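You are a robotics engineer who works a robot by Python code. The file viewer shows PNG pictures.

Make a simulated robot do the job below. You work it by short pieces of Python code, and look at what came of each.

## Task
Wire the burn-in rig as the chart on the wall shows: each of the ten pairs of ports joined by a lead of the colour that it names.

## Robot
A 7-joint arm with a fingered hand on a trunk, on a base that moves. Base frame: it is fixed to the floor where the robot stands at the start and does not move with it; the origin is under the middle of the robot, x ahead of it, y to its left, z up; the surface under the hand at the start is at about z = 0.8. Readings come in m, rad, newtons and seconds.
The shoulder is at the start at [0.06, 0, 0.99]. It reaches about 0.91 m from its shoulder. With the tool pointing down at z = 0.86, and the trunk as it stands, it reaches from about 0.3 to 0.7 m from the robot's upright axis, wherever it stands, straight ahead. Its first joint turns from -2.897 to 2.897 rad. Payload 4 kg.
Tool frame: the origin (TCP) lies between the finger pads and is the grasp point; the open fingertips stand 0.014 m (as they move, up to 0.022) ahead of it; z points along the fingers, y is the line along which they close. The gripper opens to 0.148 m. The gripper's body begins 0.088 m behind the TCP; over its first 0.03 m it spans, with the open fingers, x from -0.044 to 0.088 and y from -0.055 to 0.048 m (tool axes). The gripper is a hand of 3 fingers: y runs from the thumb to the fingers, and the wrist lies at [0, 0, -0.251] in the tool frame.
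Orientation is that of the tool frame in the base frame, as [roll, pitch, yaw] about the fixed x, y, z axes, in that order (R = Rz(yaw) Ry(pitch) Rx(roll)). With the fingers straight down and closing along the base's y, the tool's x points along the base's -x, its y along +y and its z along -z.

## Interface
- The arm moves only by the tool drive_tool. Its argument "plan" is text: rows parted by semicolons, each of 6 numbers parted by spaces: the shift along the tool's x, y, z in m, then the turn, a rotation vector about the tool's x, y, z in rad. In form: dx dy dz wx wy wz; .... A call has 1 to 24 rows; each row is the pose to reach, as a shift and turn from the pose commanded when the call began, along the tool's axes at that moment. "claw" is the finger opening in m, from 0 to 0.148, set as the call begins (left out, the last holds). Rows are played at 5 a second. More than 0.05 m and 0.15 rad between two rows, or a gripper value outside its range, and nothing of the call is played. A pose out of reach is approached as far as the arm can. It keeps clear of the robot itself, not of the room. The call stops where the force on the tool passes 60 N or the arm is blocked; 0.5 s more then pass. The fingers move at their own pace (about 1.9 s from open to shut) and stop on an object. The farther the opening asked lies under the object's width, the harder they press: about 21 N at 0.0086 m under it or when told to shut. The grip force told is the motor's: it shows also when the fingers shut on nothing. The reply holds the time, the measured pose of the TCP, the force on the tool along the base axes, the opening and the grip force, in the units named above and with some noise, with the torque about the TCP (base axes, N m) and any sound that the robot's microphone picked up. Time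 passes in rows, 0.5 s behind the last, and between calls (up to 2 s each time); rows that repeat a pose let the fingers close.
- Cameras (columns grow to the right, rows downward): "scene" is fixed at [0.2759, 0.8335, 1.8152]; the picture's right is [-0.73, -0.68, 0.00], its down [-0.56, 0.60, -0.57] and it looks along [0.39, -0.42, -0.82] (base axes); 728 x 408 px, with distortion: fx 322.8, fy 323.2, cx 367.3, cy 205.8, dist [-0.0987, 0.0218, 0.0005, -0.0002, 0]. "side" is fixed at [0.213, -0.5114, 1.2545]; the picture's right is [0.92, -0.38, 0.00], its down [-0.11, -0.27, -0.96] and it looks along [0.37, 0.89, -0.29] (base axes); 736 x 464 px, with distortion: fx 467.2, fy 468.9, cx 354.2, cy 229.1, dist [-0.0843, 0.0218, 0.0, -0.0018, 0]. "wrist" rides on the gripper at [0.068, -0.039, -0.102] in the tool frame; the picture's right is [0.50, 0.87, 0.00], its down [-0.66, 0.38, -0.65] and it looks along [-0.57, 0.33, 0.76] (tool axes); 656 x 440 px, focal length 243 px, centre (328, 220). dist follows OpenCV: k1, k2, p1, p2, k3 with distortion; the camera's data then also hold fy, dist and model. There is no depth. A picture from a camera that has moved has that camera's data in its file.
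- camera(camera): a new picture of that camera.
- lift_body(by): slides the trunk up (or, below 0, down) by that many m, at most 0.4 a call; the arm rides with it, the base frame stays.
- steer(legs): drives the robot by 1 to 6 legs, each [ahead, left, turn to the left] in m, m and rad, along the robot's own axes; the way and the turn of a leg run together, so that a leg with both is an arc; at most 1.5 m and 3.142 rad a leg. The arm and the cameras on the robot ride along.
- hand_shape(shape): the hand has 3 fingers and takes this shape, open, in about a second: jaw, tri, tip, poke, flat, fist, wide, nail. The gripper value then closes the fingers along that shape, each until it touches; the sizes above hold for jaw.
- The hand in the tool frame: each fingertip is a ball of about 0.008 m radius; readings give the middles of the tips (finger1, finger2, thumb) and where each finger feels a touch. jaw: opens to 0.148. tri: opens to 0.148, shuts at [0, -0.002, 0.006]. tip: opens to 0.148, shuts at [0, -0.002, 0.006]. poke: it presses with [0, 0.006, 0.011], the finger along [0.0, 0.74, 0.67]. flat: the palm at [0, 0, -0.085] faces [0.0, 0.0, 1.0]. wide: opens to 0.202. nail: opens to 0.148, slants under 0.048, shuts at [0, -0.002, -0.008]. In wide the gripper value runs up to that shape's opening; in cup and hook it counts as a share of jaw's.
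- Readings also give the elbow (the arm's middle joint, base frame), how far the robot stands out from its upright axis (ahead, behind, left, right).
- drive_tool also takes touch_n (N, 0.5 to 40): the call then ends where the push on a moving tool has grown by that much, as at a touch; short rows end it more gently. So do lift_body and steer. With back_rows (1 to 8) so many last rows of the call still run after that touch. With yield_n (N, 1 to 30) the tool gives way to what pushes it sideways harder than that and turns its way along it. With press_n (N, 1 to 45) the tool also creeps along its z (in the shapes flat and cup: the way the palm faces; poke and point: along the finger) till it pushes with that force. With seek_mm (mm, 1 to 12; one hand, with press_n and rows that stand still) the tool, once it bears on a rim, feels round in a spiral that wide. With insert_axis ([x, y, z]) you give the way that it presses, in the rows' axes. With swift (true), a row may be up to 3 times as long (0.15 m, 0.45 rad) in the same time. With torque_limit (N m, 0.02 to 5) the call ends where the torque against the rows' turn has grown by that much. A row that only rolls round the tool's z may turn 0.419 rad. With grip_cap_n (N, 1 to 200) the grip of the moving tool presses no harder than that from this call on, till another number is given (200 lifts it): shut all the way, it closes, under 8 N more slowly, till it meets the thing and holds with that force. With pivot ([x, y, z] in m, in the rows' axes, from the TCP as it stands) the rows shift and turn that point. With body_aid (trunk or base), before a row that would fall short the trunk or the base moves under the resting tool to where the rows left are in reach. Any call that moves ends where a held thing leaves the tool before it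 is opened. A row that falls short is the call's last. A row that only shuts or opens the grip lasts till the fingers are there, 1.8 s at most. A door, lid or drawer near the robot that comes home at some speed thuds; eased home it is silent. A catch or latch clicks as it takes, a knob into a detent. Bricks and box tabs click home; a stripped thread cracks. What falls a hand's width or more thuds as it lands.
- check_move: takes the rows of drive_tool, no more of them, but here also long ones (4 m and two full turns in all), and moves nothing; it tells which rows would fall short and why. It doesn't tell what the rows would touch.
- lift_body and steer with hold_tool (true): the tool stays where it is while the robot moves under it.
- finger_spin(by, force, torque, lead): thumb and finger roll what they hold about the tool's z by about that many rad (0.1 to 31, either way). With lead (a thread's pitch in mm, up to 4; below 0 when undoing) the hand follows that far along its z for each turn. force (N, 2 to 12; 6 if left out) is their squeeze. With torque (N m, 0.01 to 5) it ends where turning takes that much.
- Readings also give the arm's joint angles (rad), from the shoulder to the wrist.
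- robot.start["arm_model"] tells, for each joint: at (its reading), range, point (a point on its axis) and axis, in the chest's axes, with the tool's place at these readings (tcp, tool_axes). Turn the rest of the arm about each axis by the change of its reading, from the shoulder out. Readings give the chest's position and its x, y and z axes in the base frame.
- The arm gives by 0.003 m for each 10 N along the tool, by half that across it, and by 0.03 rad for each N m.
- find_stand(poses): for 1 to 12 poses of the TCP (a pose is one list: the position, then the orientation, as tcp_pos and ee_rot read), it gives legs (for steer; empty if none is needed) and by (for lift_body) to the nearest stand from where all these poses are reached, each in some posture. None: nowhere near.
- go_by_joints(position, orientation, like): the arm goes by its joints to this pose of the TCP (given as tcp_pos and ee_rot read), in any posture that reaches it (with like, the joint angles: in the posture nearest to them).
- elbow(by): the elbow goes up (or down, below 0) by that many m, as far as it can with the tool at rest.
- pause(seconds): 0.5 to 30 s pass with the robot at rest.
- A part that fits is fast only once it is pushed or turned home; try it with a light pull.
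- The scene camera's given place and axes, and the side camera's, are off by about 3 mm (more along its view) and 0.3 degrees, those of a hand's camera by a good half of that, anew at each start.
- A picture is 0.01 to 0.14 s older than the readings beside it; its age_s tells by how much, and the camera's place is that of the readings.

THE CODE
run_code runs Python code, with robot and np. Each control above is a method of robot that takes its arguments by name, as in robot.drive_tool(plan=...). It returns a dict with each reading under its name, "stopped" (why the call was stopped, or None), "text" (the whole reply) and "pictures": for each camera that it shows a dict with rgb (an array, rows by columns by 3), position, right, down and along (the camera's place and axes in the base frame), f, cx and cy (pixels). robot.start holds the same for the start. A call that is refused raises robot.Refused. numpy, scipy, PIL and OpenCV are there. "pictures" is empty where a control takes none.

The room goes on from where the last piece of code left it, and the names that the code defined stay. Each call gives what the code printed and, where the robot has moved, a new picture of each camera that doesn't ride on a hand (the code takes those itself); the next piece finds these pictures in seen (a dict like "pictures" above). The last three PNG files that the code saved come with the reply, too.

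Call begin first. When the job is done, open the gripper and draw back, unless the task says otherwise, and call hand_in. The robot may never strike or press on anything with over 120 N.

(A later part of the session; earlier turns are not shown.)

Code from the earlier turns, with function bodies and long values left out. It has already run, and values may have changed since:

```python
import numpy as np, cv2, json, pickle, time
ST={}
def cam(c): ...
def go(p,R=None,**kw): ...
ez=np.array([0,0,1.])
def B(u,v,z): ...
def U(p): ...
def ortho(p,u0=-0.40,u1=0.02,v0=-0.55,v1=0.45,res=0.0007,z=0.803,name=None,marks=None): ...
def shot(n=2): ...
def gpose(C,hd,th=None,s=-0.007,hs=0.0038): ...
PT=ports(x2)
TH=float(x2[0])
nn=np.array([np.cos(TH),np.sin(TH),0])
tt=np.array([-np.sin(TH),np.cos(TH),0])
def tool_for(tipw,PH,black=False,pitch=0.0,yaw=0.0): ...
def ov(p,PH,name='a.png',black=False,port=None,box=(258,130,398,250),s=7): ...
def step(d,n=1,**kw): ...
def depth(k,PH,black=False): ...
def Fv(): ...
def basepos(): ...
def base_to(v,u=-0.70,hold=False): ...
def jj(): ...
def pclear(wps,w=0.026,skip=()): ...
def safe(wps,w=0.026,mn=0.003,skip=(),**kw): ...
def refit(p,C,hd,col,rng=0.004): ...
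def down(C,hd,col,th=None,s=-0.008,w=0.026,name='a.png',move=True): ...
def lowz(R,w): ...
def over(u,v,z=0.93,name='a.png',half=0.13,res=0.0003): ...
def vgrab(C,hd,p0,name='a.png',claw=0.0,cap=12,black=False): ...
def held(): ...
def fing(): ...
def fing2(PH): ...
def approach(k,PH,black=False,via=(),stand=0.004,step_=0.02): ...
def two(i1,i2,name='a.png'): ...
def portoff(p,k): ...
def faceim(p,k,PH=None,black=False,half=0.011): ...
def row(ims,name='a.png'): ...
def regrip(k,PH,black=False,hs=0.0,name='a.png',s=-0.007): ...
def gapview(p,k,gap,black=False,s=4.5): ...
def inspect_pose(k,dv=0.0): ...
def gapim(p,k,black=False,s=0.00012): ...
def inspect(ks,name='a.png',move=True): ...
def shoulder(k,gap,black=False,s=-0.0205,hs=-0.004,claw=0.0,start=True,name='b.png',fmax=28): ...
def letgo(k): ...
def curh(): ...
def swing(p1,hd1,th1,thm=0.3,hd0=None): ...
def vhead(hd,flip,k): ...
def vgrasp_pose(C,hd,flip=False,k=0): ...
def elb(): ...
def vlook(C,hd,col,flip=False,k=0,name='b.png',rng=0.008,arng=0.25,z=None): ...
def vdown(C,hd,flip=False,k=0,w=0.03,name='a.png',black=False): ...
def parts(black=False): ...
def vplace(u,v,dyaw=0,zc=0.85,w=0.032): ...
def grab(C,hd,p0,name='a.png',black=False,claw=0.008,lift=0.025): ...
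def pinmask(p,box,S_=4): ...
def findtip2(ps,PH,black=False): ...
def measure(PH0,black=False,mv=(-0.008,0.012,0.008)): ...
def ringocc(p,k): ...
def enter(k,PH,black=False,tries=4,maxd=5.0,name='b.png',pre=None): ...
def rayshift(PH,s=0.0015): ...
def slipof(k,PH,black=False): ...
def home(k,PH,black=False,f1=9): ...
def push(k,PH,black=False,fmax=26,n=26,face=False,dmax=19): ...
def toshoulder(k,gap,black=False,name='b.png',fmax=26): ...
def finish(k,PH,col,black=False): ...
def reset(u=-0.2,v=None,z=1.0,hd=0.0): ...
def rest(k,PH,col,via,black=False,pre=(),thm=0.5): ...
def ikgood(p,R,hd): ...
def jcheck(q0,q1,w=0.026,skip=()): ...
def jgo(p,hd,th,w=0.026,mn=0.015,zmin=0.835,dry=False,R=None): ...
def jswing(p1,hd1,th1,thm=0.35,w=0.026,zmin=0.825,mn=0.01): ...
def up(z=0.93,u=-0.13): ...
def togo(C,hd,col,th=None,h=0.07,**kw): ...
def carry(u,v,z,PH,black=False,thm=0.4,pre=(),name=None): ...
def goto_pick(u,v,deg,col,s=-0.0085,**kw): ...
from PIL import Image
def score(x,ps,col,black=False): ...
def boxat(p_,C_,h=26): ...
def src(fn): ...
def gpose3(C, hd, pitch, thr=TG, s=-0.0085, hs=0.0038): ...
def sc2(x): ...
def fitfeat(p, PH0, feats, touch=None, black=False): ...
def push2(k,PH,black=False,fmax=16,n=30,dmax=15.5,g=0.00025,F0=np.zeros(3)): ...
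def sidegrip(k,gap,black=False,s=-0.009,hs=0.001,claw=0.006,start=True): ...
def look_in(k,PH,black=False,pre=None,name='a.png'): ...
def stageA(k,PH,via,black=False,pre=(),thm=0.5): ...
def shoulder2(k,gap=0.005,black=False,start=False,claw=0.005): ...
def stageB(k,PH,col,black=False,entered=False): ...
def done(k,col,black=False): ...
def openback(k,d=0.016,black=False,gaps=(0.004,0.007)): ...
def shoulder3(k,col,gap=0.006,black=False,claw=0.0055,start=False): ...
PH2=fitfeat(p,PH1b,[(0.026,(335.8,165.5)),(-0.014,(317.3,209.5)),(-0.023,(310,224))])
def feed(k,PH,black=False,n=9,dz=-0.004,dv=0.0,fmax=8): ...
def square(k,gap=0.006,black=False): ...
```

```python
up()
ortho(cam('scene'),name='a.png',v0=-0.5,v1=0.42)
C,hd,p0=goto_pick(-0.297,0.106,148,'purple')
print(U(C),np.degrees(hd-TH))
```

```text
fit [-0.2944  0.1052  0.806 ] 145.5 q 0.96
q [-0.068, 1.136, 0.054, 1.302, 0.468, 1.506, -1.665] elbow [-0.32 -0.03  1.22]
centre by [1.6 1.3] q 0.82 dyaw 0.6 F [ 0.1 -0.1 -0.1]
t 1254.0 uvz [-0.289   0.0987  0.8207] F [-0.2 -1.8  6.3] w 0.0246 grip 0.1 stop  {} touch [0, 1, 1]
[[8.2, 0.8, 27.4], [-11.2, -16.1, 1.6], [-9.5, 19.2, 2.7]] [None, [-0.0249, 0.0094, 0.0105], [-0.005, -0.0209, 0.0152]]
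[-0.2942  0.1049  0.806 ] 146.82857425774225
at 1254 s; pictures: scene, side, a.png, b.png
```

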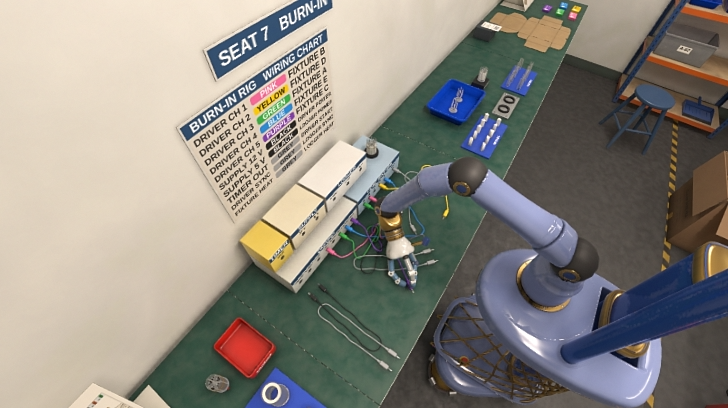

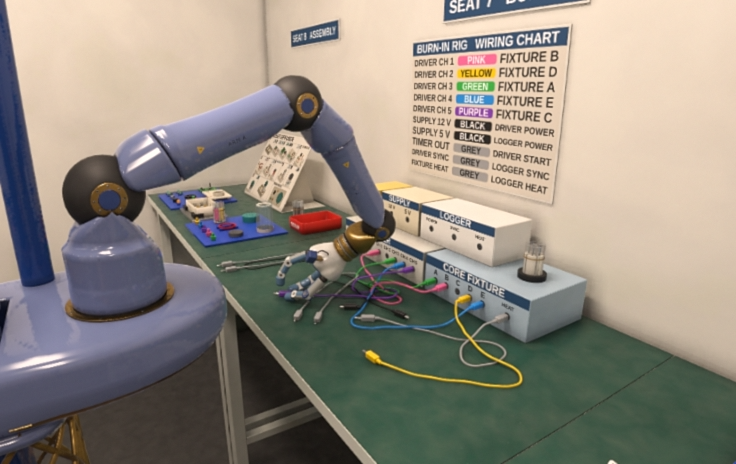

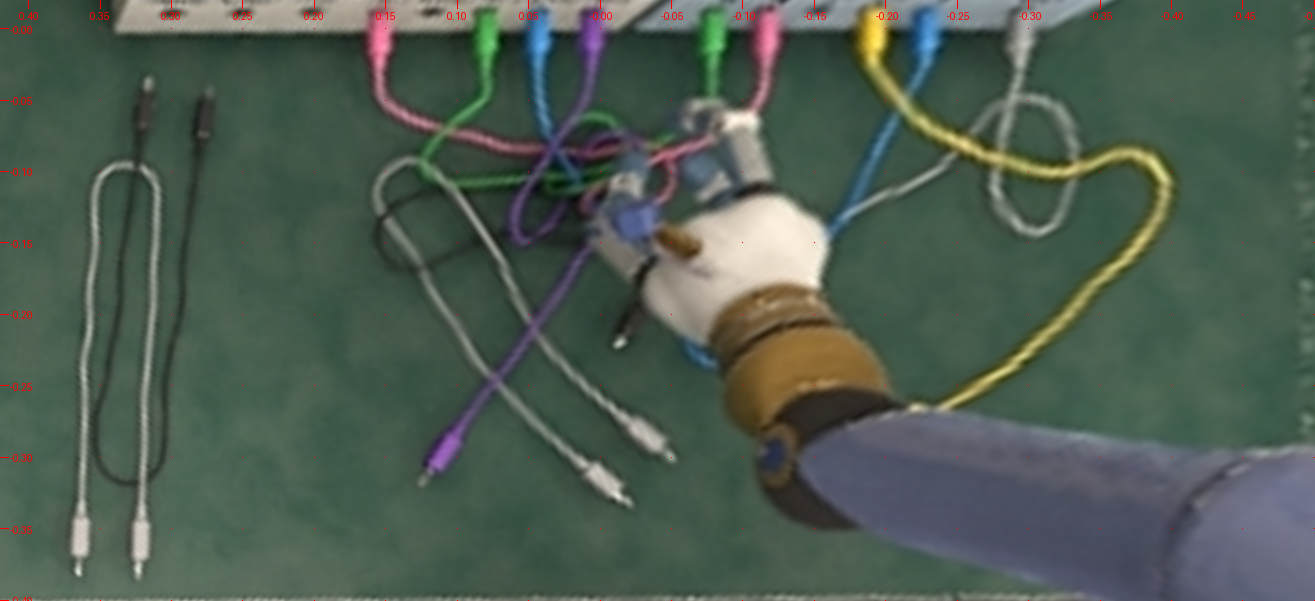

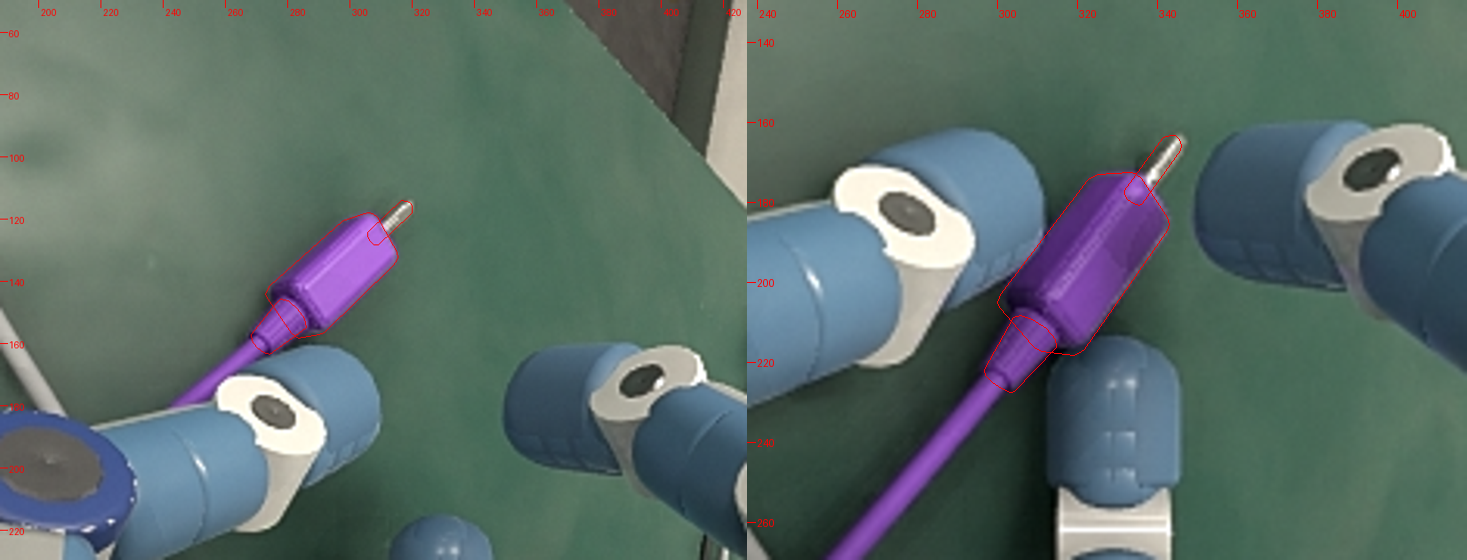

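```python
PH,PH1,p=grab(C,hd,p0,name=None)
PH1,p=stageA('C',PH,(-0.135,-0.11,0.875))
```

```text
w 0.0154 grip 18.1 F [-0.7  0.6  7.4] tips [[-6.1, 1.6, 12.8], [-9.2, -9.8, 3.1], [-10.0, 11.5, 2.4]] touch [[-1.5, -0.9, 5.4], [-9.0, -5.9, 4.6], [-8.7, 7.2, 3.4]]
pinch at [-9.5  1.1  1.2]
w 0.0156 grip 8.5 F [-0.1 -0.   0.1] tips [[-5.8, 1.0, 11.3], [-10.7, -11.1, 1.7], [-9.2, 11.2, 2.4]] touch [None, [-9.7, -5.8, -0.6], [-10.2, 5.9, 1.8]]
tip [347.3521 161.5948]
inhand mm [ 0.9  0.2 -0.2] yaw,pitch deg [ 1.2 -1.6] res [0.1 0.2 0.  0. ]
posture differs [ 0.57  0.57  0.47  2.17 -0.46  0.01  0.98] [0.576, 0.574, 0.469, 2.176, 0.567, 0.0, -0.058]
w 0.0156 grip 13.1 F [ 0.6 -0.6 -0.9] tips [[-9.1, -0.4, 11.0], [-9.1, -10.5, 1.3], [-9.7, 10.6, 2.7]] touch [[-6.3, 3.0, 4.5], [-9.7, -6.6, 1.7], [-9.1, 7.3, 2.0]]
q [0.225, 0.698, 0.038, 2.354, -0.187, -0.829, 1.033] elbow [-0.4  -0.11  1.34]
tip [342.0783 163.2577]
pinch at [-9.6  0.1  1.9]
inhand mm [-0.5  0.3 -0.7] yaw,pitch deg [ 1.9 -5.7] res [0.4 0.2 0.  0. ]
port seen off [0.  1.8 1.6] tip err [-0.6  1.3  0.7]
port seen off [0.  0.2 1.7] tip err [-1.3 -0.4 -0.1]
t 1281.5 uvz [-0.0424 -0.1383  0.8451] F [-0.1  0.1  0.1] w 0.0155 grip 8.3 stop  {} touch [0, 1, 1]
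w 0.0155 grip 8.6 F [ 0.1 -0.   0. ] tips [[-7.7, 1.4, 14.9], [-9.7, -10.1, 2.7], [-8.7, 12.4, 2.5]] touch [None, [-11.1, -5.1, 2.5], [-9.2, 6.4, 2.4]]
at 1282 s; pictures: scene, side, c.png, a.png
```

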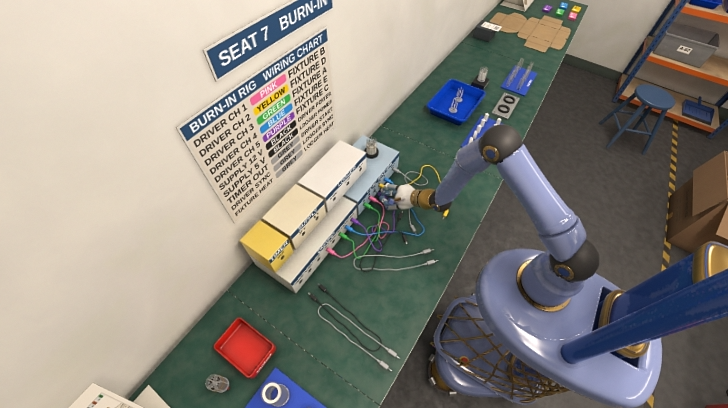

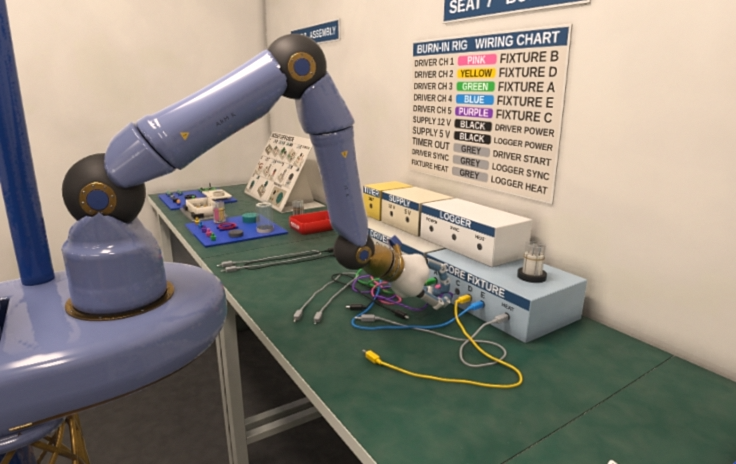

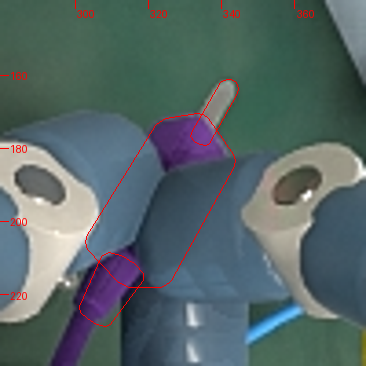

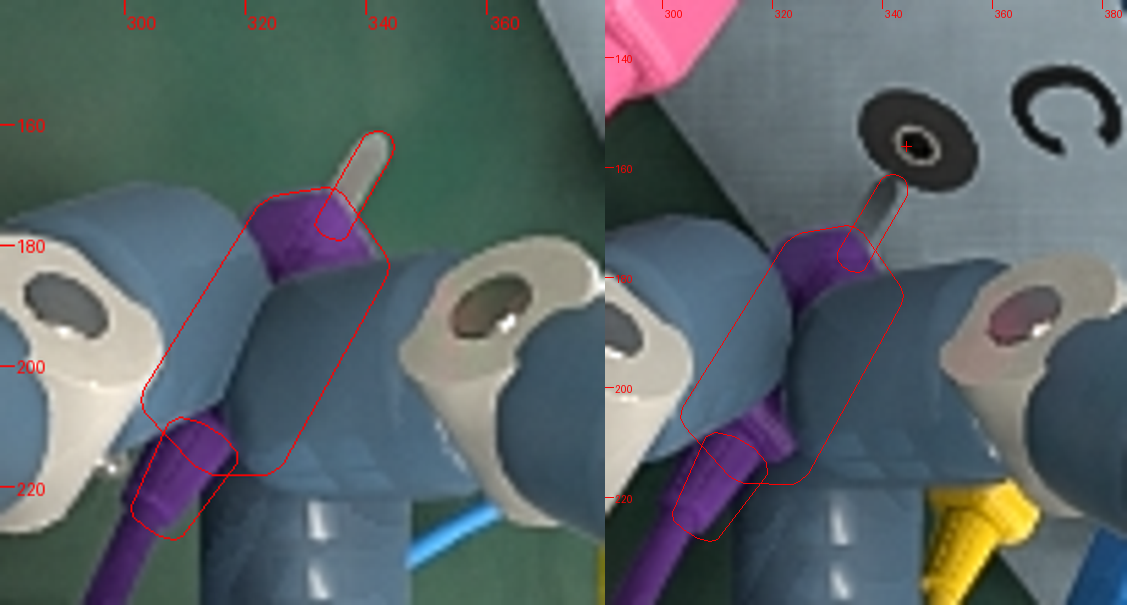

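```python
def stageB(k,PH,col,black=False,dz=0.0,dv=0.0,entered=False):
    if not entered:
        ok=enter(k,PH,black,name='c.png'); oc=ringocc(shot(0),k); print('entered',ok,'ring',round(oc,2))
        if not ok or oc>0.6: look_in(k,PH,black); return 'not entered'
    if dz or dv: feed(k,PH,black,n=7,dz=dz,dv=dv)
    res=push2(k,PH,black,fmax=12.5,dmax=(10.5 if black else 13.5))
    if res=='snap': done(k,col,black); return res
    p=shot(0); ov(p,PH,'b.png',black,k,box=(290,130,385,240),s=5.5); fing2(PH); return res
print(stageB('C',PH1,'purple'))
```

```text
depth -1.9 [-1.  -0.1  0.2] miss v,z [-1.9 -4.7] ring 0.61
depth -2.1 [-0.4 -0.4  0.1] miss v,z [1.1 0.3] ring 0.1
entered True ring 0.09
force 0.1:-0,-0.1,0.9 | 1.5:-2,-1.2,-0.2 | 2.7:-3,0.2,0.1 | 3.1:-3,-0.9,0.6 | 6.1:-4,0.9,0.3 | 5.3:-5,-0.3,-0.2 | 5.5:-7,0.6,1.2 | 6.3:-9,0.4,0.7 | 6.7:-10,-0.2,1.3 | 7.8:-11,-0.3,1.3 | 8.1:-14,0.6,1.2 w 0.0156
w 0.0156 grip 17.6 F [-13.6   0.6   1.2] tips [[-11.8, 1.1, 11.7], [-10.6, -10.3, 2.9], [-9.8, 11.6, 3.8]] touch [[-6.2, 1.9, 5.0], [-10.7, -4.6, 2.4], [-10.4, 7.2, 4.2]]
force
at 1295 s; pictures: scene, side, c.png, b.png
```

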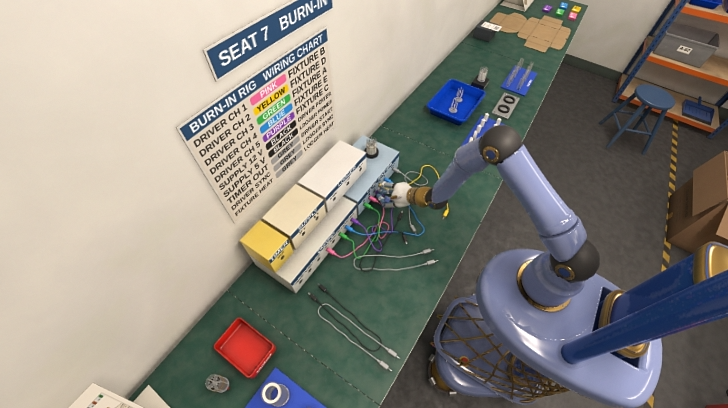

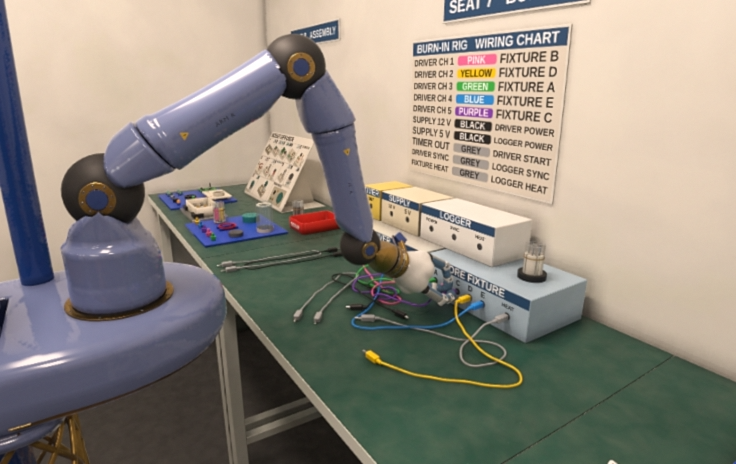

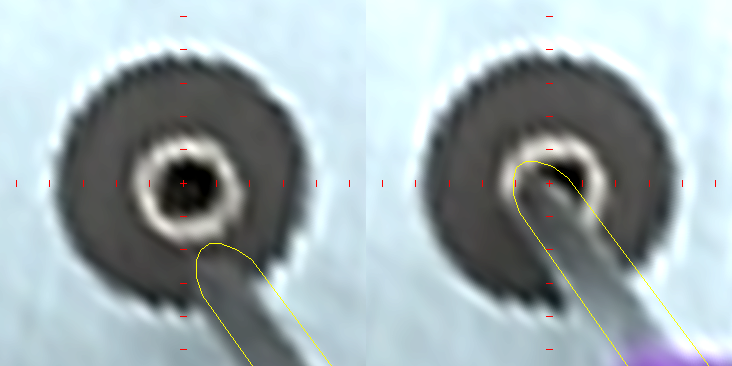

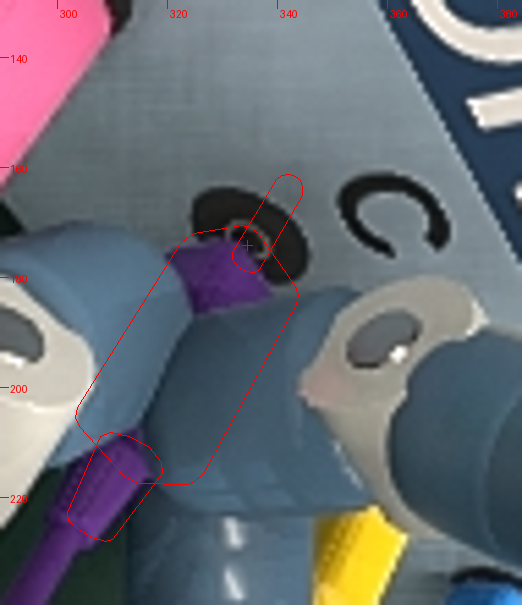

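```python
p=openback('C',0.011,gaps=(0.005,0.007)); Image.open('a.png').save('c.png')
square('C')
print(shoulder3('C','purple'))
```

```text
t 1298.4 uvz [-0.0391 -0.1344  0.8492] F [ 0.5 -0.3 -0.3] w 0.0218 grip 0.0 stop  {} touch []
t 1302.2 uvz [-0.0402 -0.1393  0.842 ] F [-0.4 -0.2 -1. ] w 0.0219 grip 0.1 stop  {} touch []
w 0.0088 grip 4.8 F [-3.2 -0.7  2.9] tips [[-17.7, 0.4, 10.7], [-22.4, -6.0, 1.8], [-23.1, 8.7, 1.7]] touch [None, [-15.9, -4.0, 1.0], [-21.2, 3.7, 0.2]]
snap 7.6:-7,-0.2,2.5 | 7.6:-7,-0.5,1.8 | 7.7:-8,-0.7,2.0 | 7.8:-7,-1.1,2.2 | 7.6:-8,-0.2,2.7 | 7.7:-8,-0.7,1.1 | 8.0:-9,-1.2,2.2 | 9.0:-10,-0.2,2.2 | 9.0:-10,-0.7,1.8 | 9.2:-9,0.0,1.3 | 9.7:-9,-0.2,1.0 | 9.7:-11,-0.4,0.3 | 11.5:-12,-1.3,1.2 | 11.5:-12,0.1,1.4 | 16.1:-9,-0.1,0.5 [snap] w 0.009
w 0.009 grip 4.9 F [-9.  -0.1  0.5] tips [[-17.7, 0.4, 10.7], [-23.3, -5.7, 0.6], [-23.1, 8.7, 1.7]] touch [None, [-18.8, -2.6, -2.9], [-19.1, 6.0, -0.2]]
t 1315.2 uvz [-0.0395 -0.1403  0.8494] F [ 0.6 -0.5 -0.2] w 0.0219 grip 0.0 stop  {} touch []
t 1316.4 uvz [-0.0511 -0.1396  0.8713] F [ 0.7 -0.4  0.2] w 0.0219 grip 0.1 stop  {} touch []
snap
at 1318 s; pictures: scene, side, c.png, b.png, a.png
```

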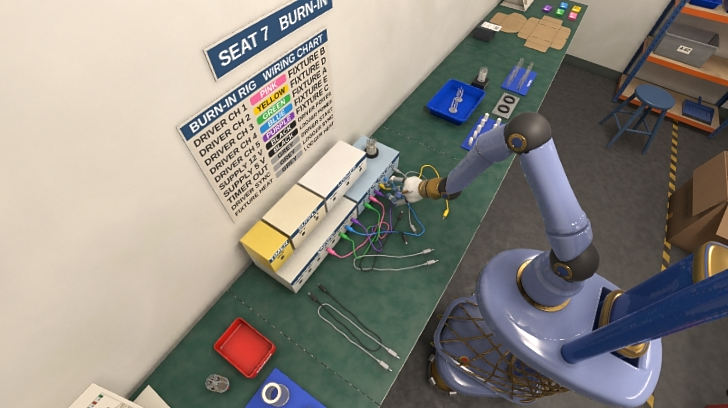

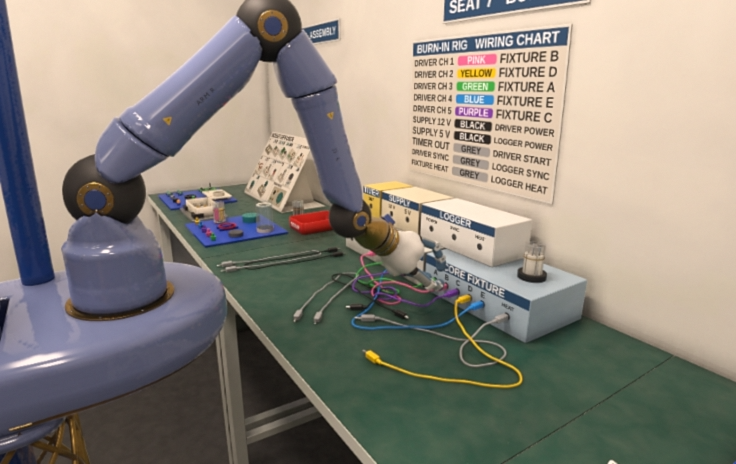

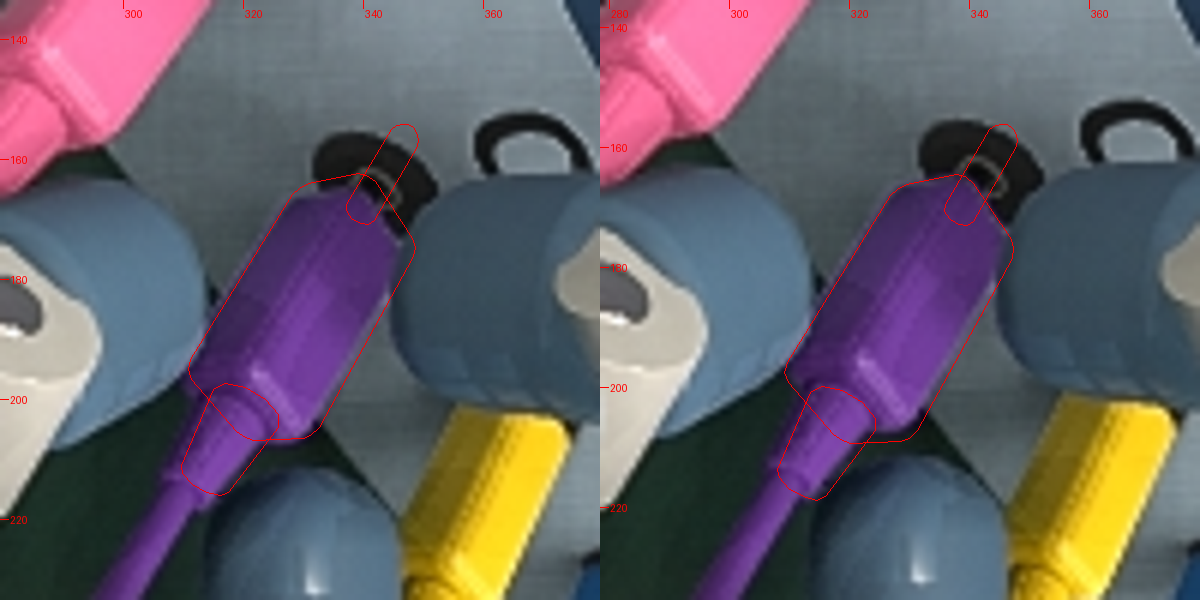

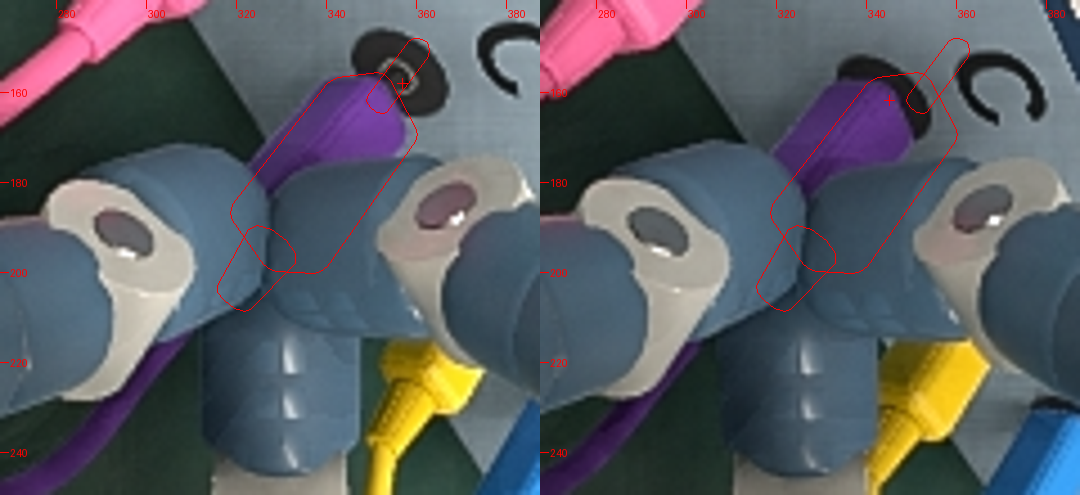

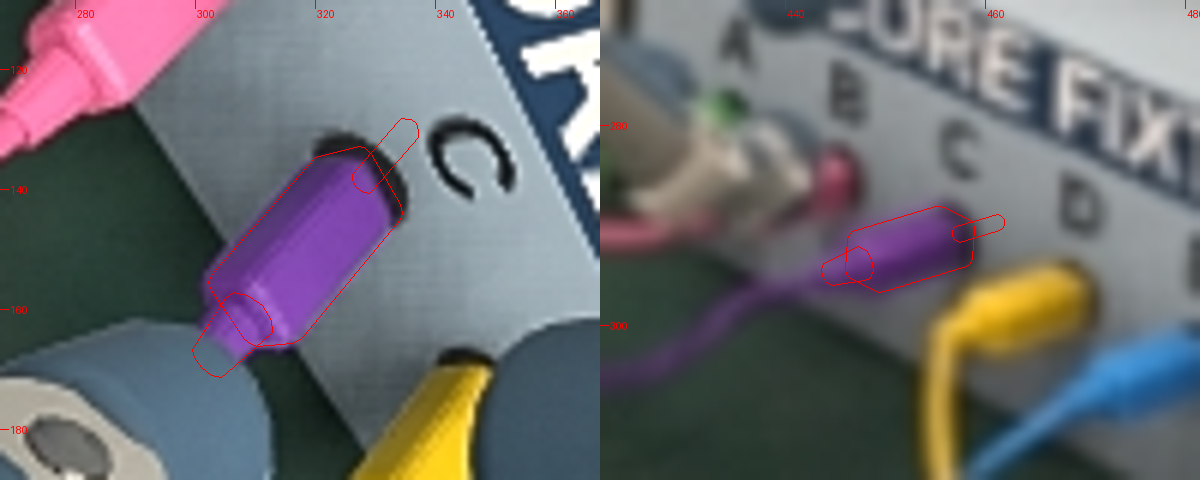

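```python
def shoulder3(k,col,gap=0.006,black=False,claw=0.0055,start=False):
    PHn,i1=sidegrip(k,gap,black,s=(-0.0165 if black else -0.019),hs=-0.0035,claw=claw,start=start)
    res=push2(k,PHn,black,fmax=22,dmax=19); fing2(PHn)
    p=shot(0); row([i1,ov(p,PHn,None,black,k,box=(268,140,388,250),s=4.5)],'b.png')
    if res=='snap': done(k,col,black)
    return res
up()
jswing(B(-0.2,-0.3,1.0),TH,0.3)
ortho(cam('scene'),name='a.png',v0=-0.5,v1=0.42)
p=shot(); ortho(p,-0.36,0.0,-0.42,0.1,0.0004,0.806,'b.png')
```

```text
at 1321 s; pictures: scene, side, a.png, b.png
```

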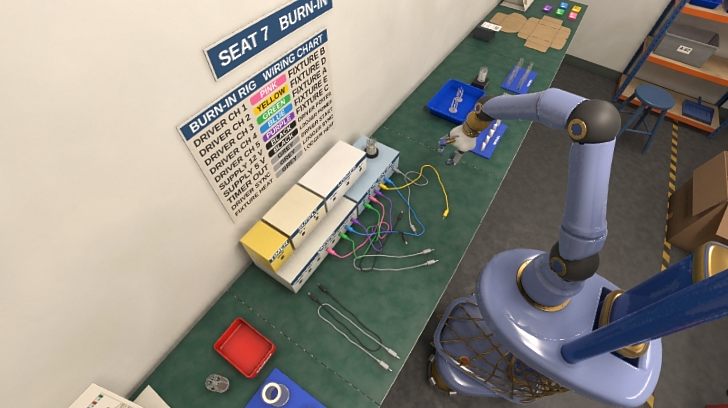

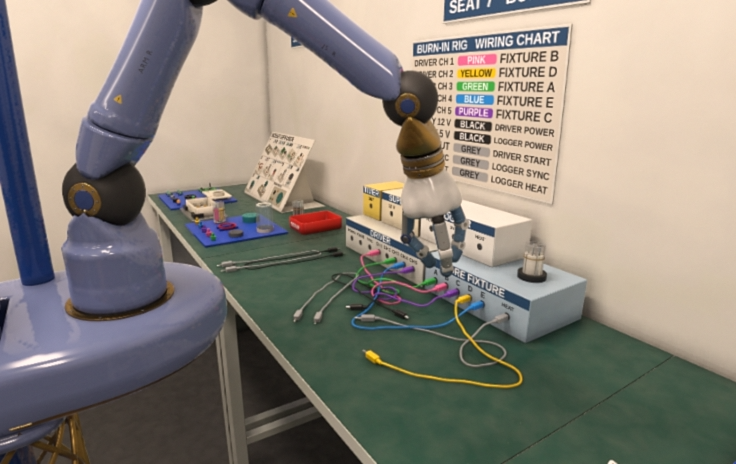

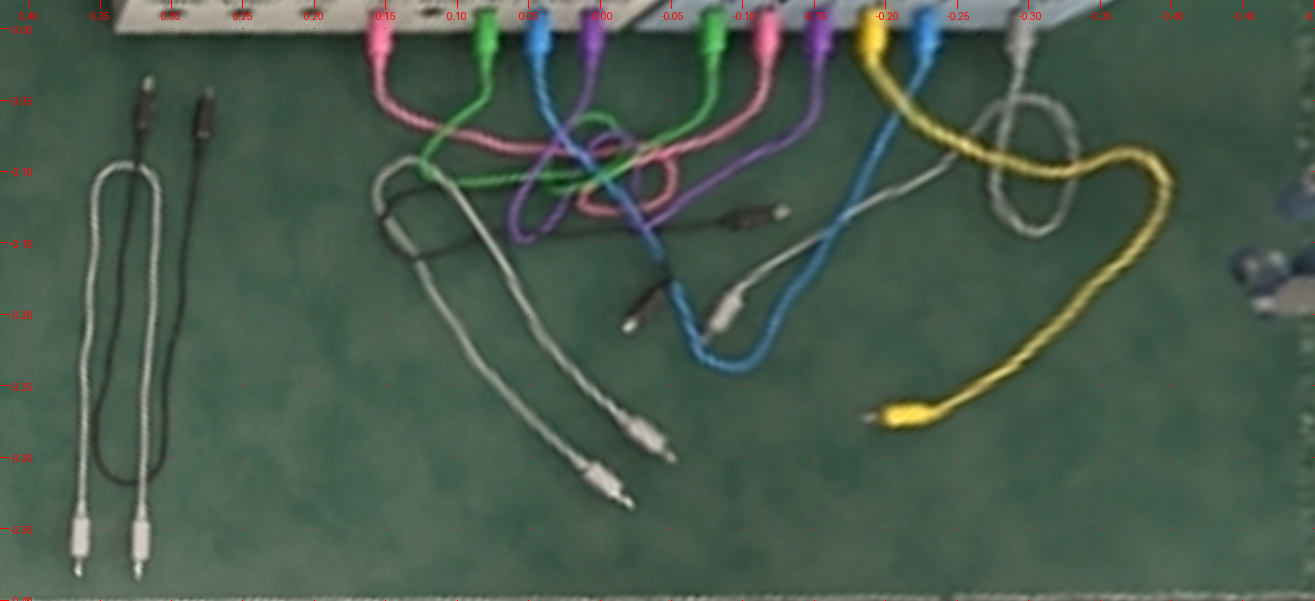

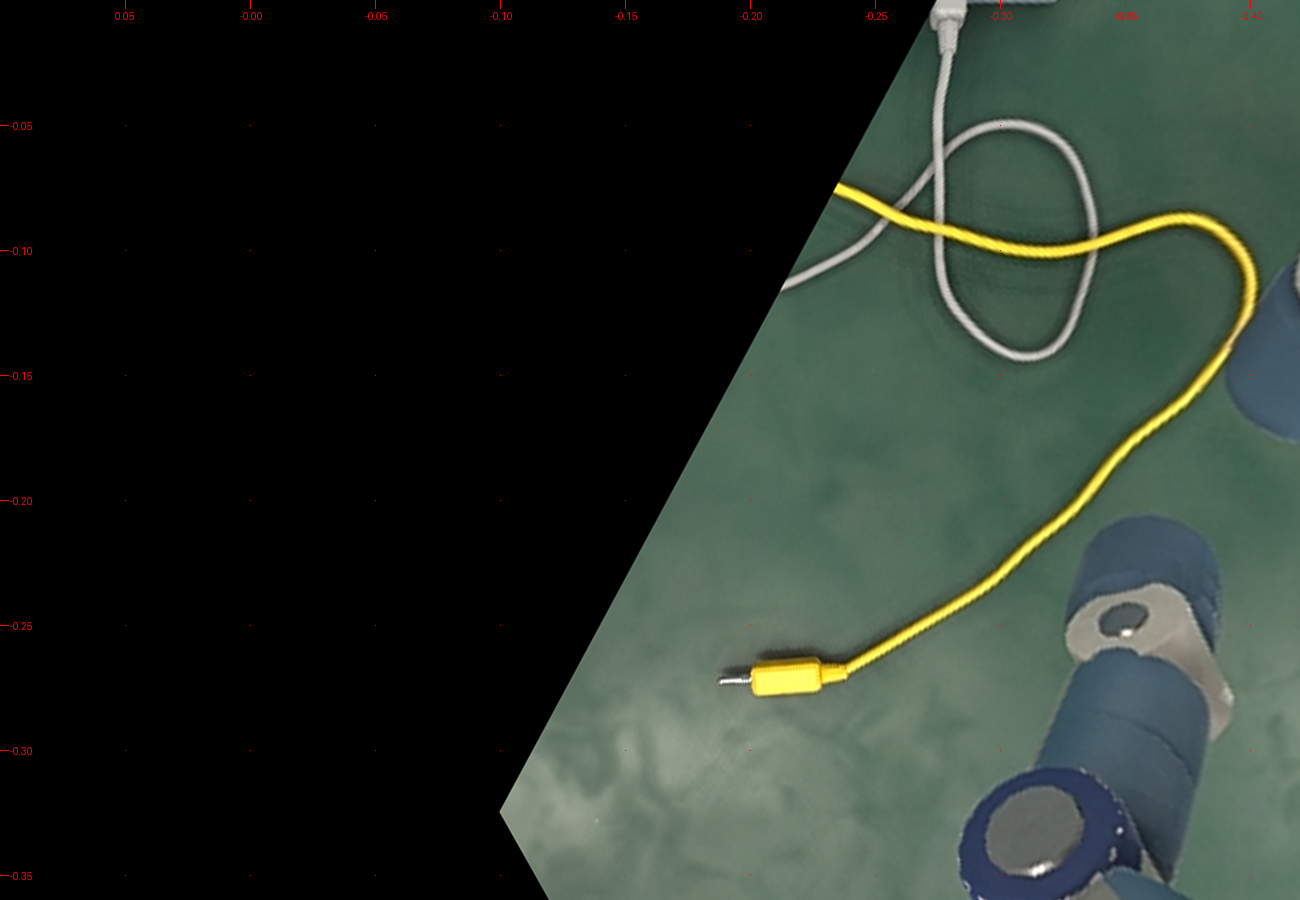

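```python
jswing(B(-0.2,-0.12,1.0),TH,0.3)
base_to(-0.16); print(basepos())
C,hd,p0=goto_pick(-0.197,-0.088,144,'grey')
print(U(C),np.degrees(hd-TH))
```

```text
base (array([-0.701 , -0.1641]), 0.161) None
(array([-0.701 , -0.1641]), 0.161)
fit [-0.1981 -0.0901  0.806 ] 146.5 q 0.9
q [0.082, 1.534, 0.079, 0.422, 0.417, 1.976, -1.503] elbow [-0.3  -0.19  1.09]
centre by [-0.6 -0.4] q 0.73 dyaw -0.0 F [ 0.2 -0.2  0. ]
t 1337.6 uvz [-0.1936 -0.0959  0.8206] F [ 0.9 -0.9  3.9] w 0.027 grip 0.1 stop  {} touch [0, 1, 1]
[[9.2, 1.9, 26.4], [-10.6, -15.4, 2.2], [-9.5, 19.5, 2.5]] [None, [-0.0261, 0.0099, 0.0112], [-0.0052, -0.022, 0.0138]]
[-0.1968 -0.092   0.806 ] 146.5134820545577
at 1338 s; pictures: scene, side, b.png
```

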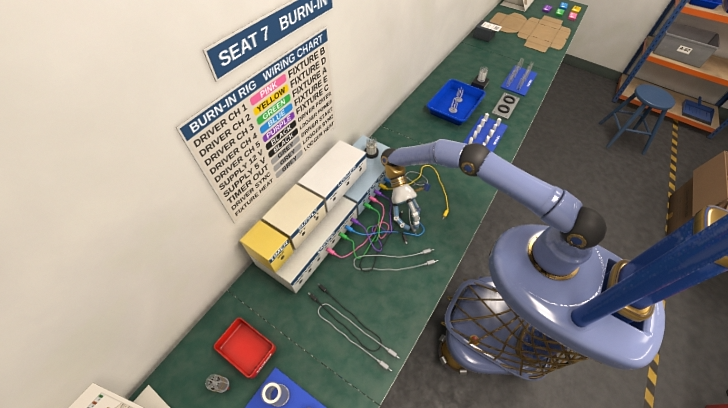

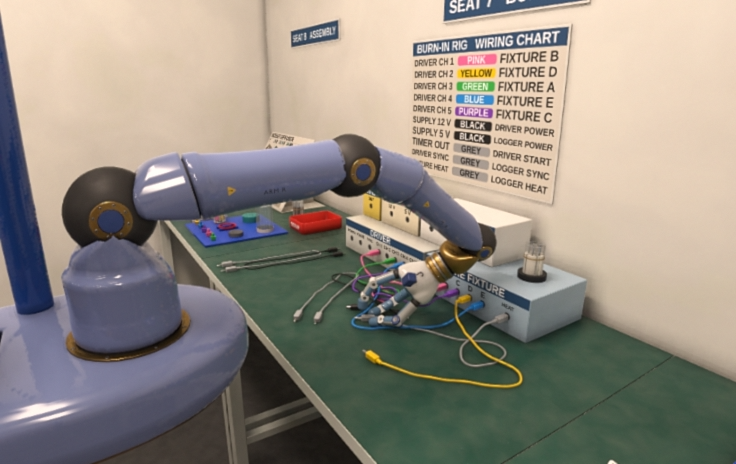

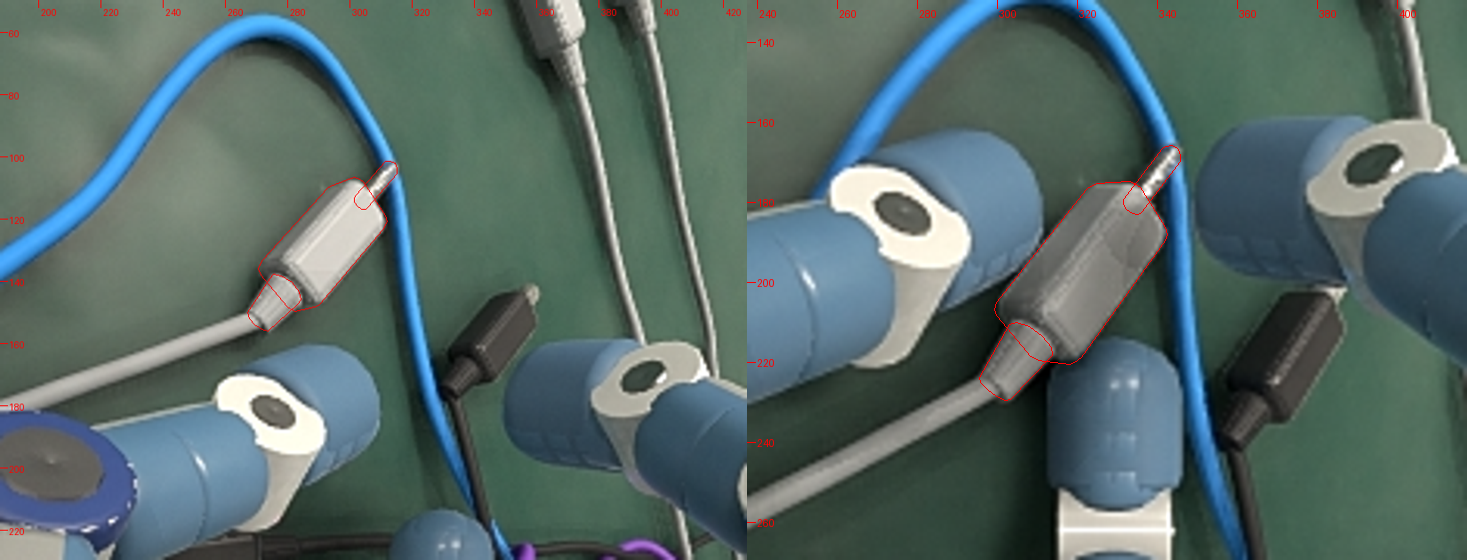

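```python
PH,PH1,p=grab(C,hd,p0,name=None)
def stageU(k,PH,via,high,black=False,thm=0.5):
    carry(*via,PH,black,thm=thm); jj()
    safe([(B(*high),ST['R'])],w=0.014,step=0.015); fing2(PH)
    assert held()
    safe([(B(*via),ST['R'])],w=0.014,step=0.015); fing2(PH)
    PH1,i1=measure(PH,black); PH1=rayshift(PH1); i1.save('c.png')
    return PH1,i1
def stageU2(k,PH1,i1=None,black=False):
    G,R=tool_for(PT[k]-0.004*nn,PH1,black)
    approach(k,PH1,black,via=[(G-0.10*nn+0.015*ez,R)])
    return look_in(k,PH1,black,pre=None if i1 is None else i1.resize((605,605)))
PH1,i1=stageU('LHEAT',PH,(-0.135,-0.13,0.88),(-0.09,-0.13,1.02))
```

```text
w 0.0154 grip 18.7 F [0.4 0.2 7.1] tips [[-5.2, 1.3, 12.5], [-7.6, -11.1, 1.9], [-8.0, 11.4, 3.5]] touch [[-0.6, 1.8, 4.8], [-6.8, -5.8, 3.0], [-8.6, 6.1, 2.1]]
pinch at [-8.1  0.5  1.9]
w 0.0153 grip 7.4 F [ 0.  -0.2  0.2] tips [[-5.1, 1.5, 12.7], [-8.2, -11.8, 1.5], [-7.9, 11.6, 2.2]] touch [None, [-6.6, -6.1, 0.6], [-8.6, 5.9, 2.5]]
tip [348.727  168.0125]
inhand mm [-0.6 -0.1  0.1] yaw,pitch deg [-0.6  0.7] res [-0.1 -0.1  0.   0. ]
posture differs [ 0.27  0.54  0.32  2.14 -0.34  0.    1.04] [0.274, 0.541, 0.323, 2.142, 0.499, 0.003, 0.202]
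w 0.0147 grip 12.2 F [0. 0. 0.] tips [[-6.5, 1.5, 11.0], [-7.4, -11.3, 3.3], [-6.9, 10.3, 2.5]] touch [[-3.4, 0.7, 3.3], [-7.5, -6.8, 2.0], [-8.2, 5.2, 1.7]]
q [-0.089, 0.661, 0.017, 2.374, 0.122, -0.817, 1.016] elbow [-0.41 -0.14  1.35]
w 0.0144 grip 6.7 F [ 0.4 -1.3 -0.7] tips [[-4.6, 1.9, 12.2], [-7.9, -11.9, 1.1], [-7.8, 12.3, 2.1]] touch [None, [-7.9, -5.8, 2.5], [-8.0, 5.4, 2.2]]
w 0.0144 grip 6.8 F [-0.6  0.3 -0.5] tips [[-4.6, 1.9, 12.2], [-7.9, -11.9, 1.1], [-7.8, 12.3, 2.1]] touch [None, [-8.0, -5.5, 1.3], [-8.3, 4.7, 2.4]]
tip [344.4172 166.6543]
pinch at [-8.2  0.   1.9]
inhand mm [-0.3  0.2 -0.4] yaw,pitch deg [ 1.1 -3.3] res [0.2 0.1 0.  0. ]
at 1364 s; pictures: scene, side, c.png
```

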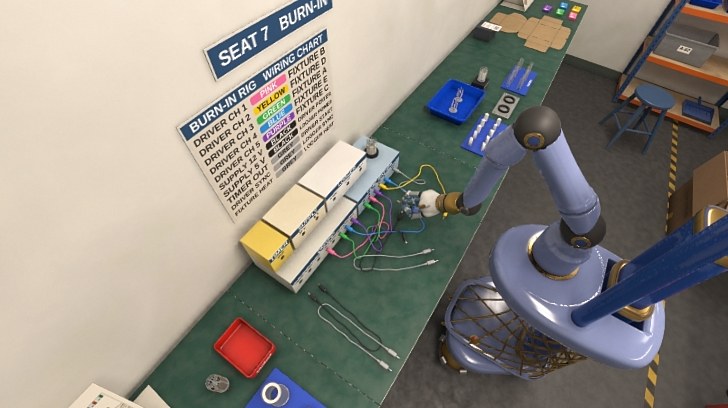

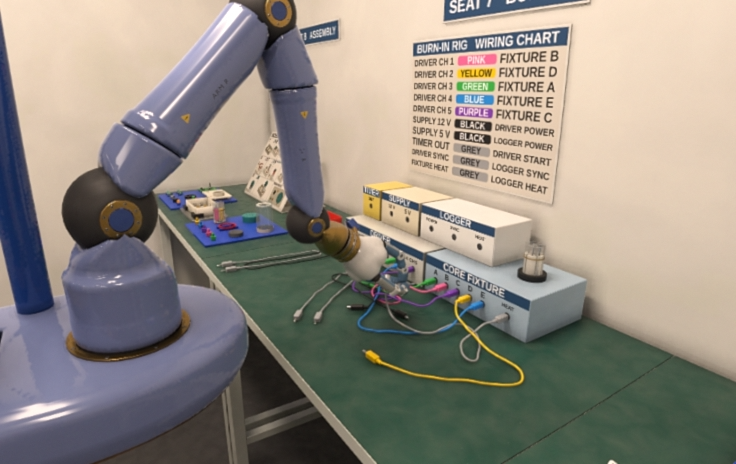

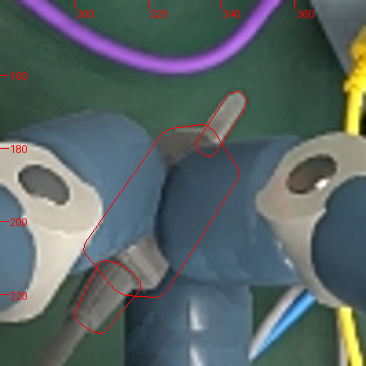

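```python
p=stageU2('LHEAT',PH1,i1)
```

```text
port seen off [-0.   0.4 -0.2] tip err [-3.1 -0.5  1.9]
port seen off [-0.  -0.6 -0.1] tip err [ 0.3 -0.   0.1]
t 1369.4 uvz [ 0.0209 -0.1344  0.9361] F [0.1 0.1 0.3] w 0.0148 grip 7.5 stop  {} touch [0, 1, 1]
w 0.0148 grip 7.1 F [-0.4  0.1 -0.4] tips [[-5.7, 2.3, 13.7], [-8.7, -11.4, 2.4], [-8.2, 12.8, 3.4]] touch [None, [-8.6, -4.9, 3.4], [-8.9, 6.1, 3.1]]
at 1370 s; pictures: scene, side, a.png
```

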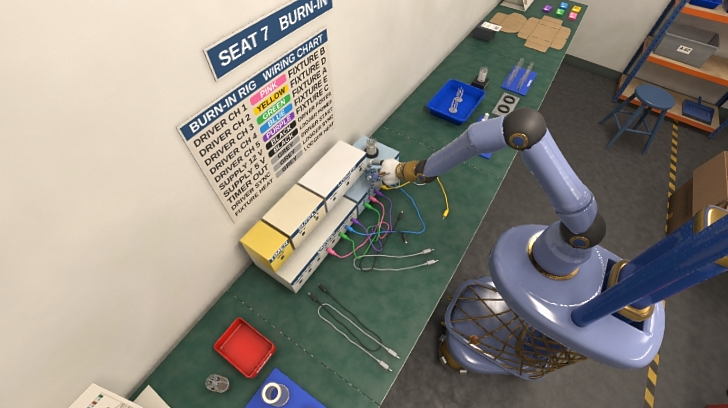

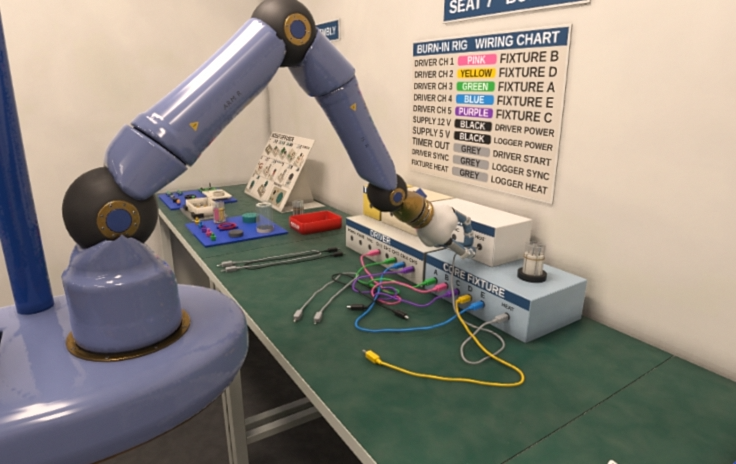

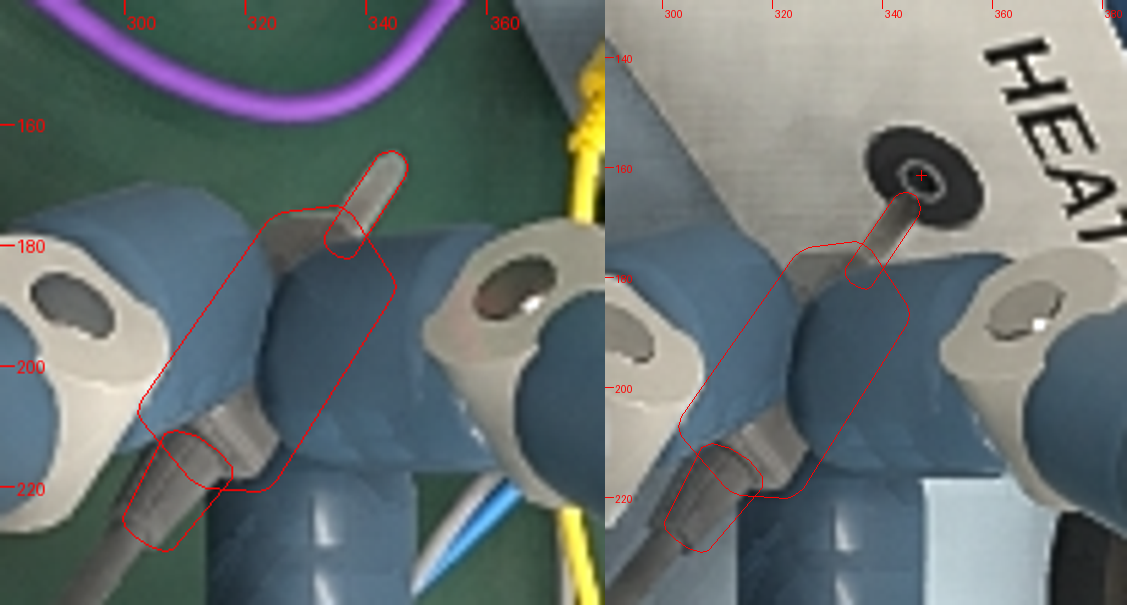

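```python
res=stageB('LHEAT',PH1,'grey'); print(res)
if res in('force','deep'):
    p=openback('LHEAT',0.012,gaps=(0.005,0.007))
```

```text
depth 2.5 [-0.9  0.   0.2] miss v,z [1.4 2.6] ring 0.01
entered True ring 0.04
force 3.3:-4,0.3,-0.4 | 4.0:-3,0.5,0.7 | 4.5:-3,0.4,0.5 | 5.3:-4,0.6,1.7 | 7.7:-4,0.5,1.6 | 8.7:-5,0.2,1.2 | 9.1:-7,0.8,1.4 | 9.5:-7,1.0,1.5 | 9.5:-8,-0.2,1.8 | 9.1:-8,0.1,0.5 | 9.5:-10,-0.6,1.5 | 9.5:-10,-0.7,-0.4 | 9.7:-10,-0.0,0.4 | 10.4:-13,0.2,0.9 w 0.0153
w 0.0153 grip 17.6 F [-13.    0.2   0.9] tips [[-11.4, 0.8, 11.9], [-10.2, -9.5, 1.9], [-8.3, 12.5, 2.5]] touch [[-5.1, 2.7, 5.1], [-8.9, -4.3, 3.0], [-8.7, 6.3, 3.3]]
force
t 1386.2 uvz [ 0.0241 -0.1352  0.9388] F [0.  0.  0.1] w 0.0231 grip 0.1 stop  {} touch []
at 1386 s; pictures: scene, side, c.png, b.png, a.png
```

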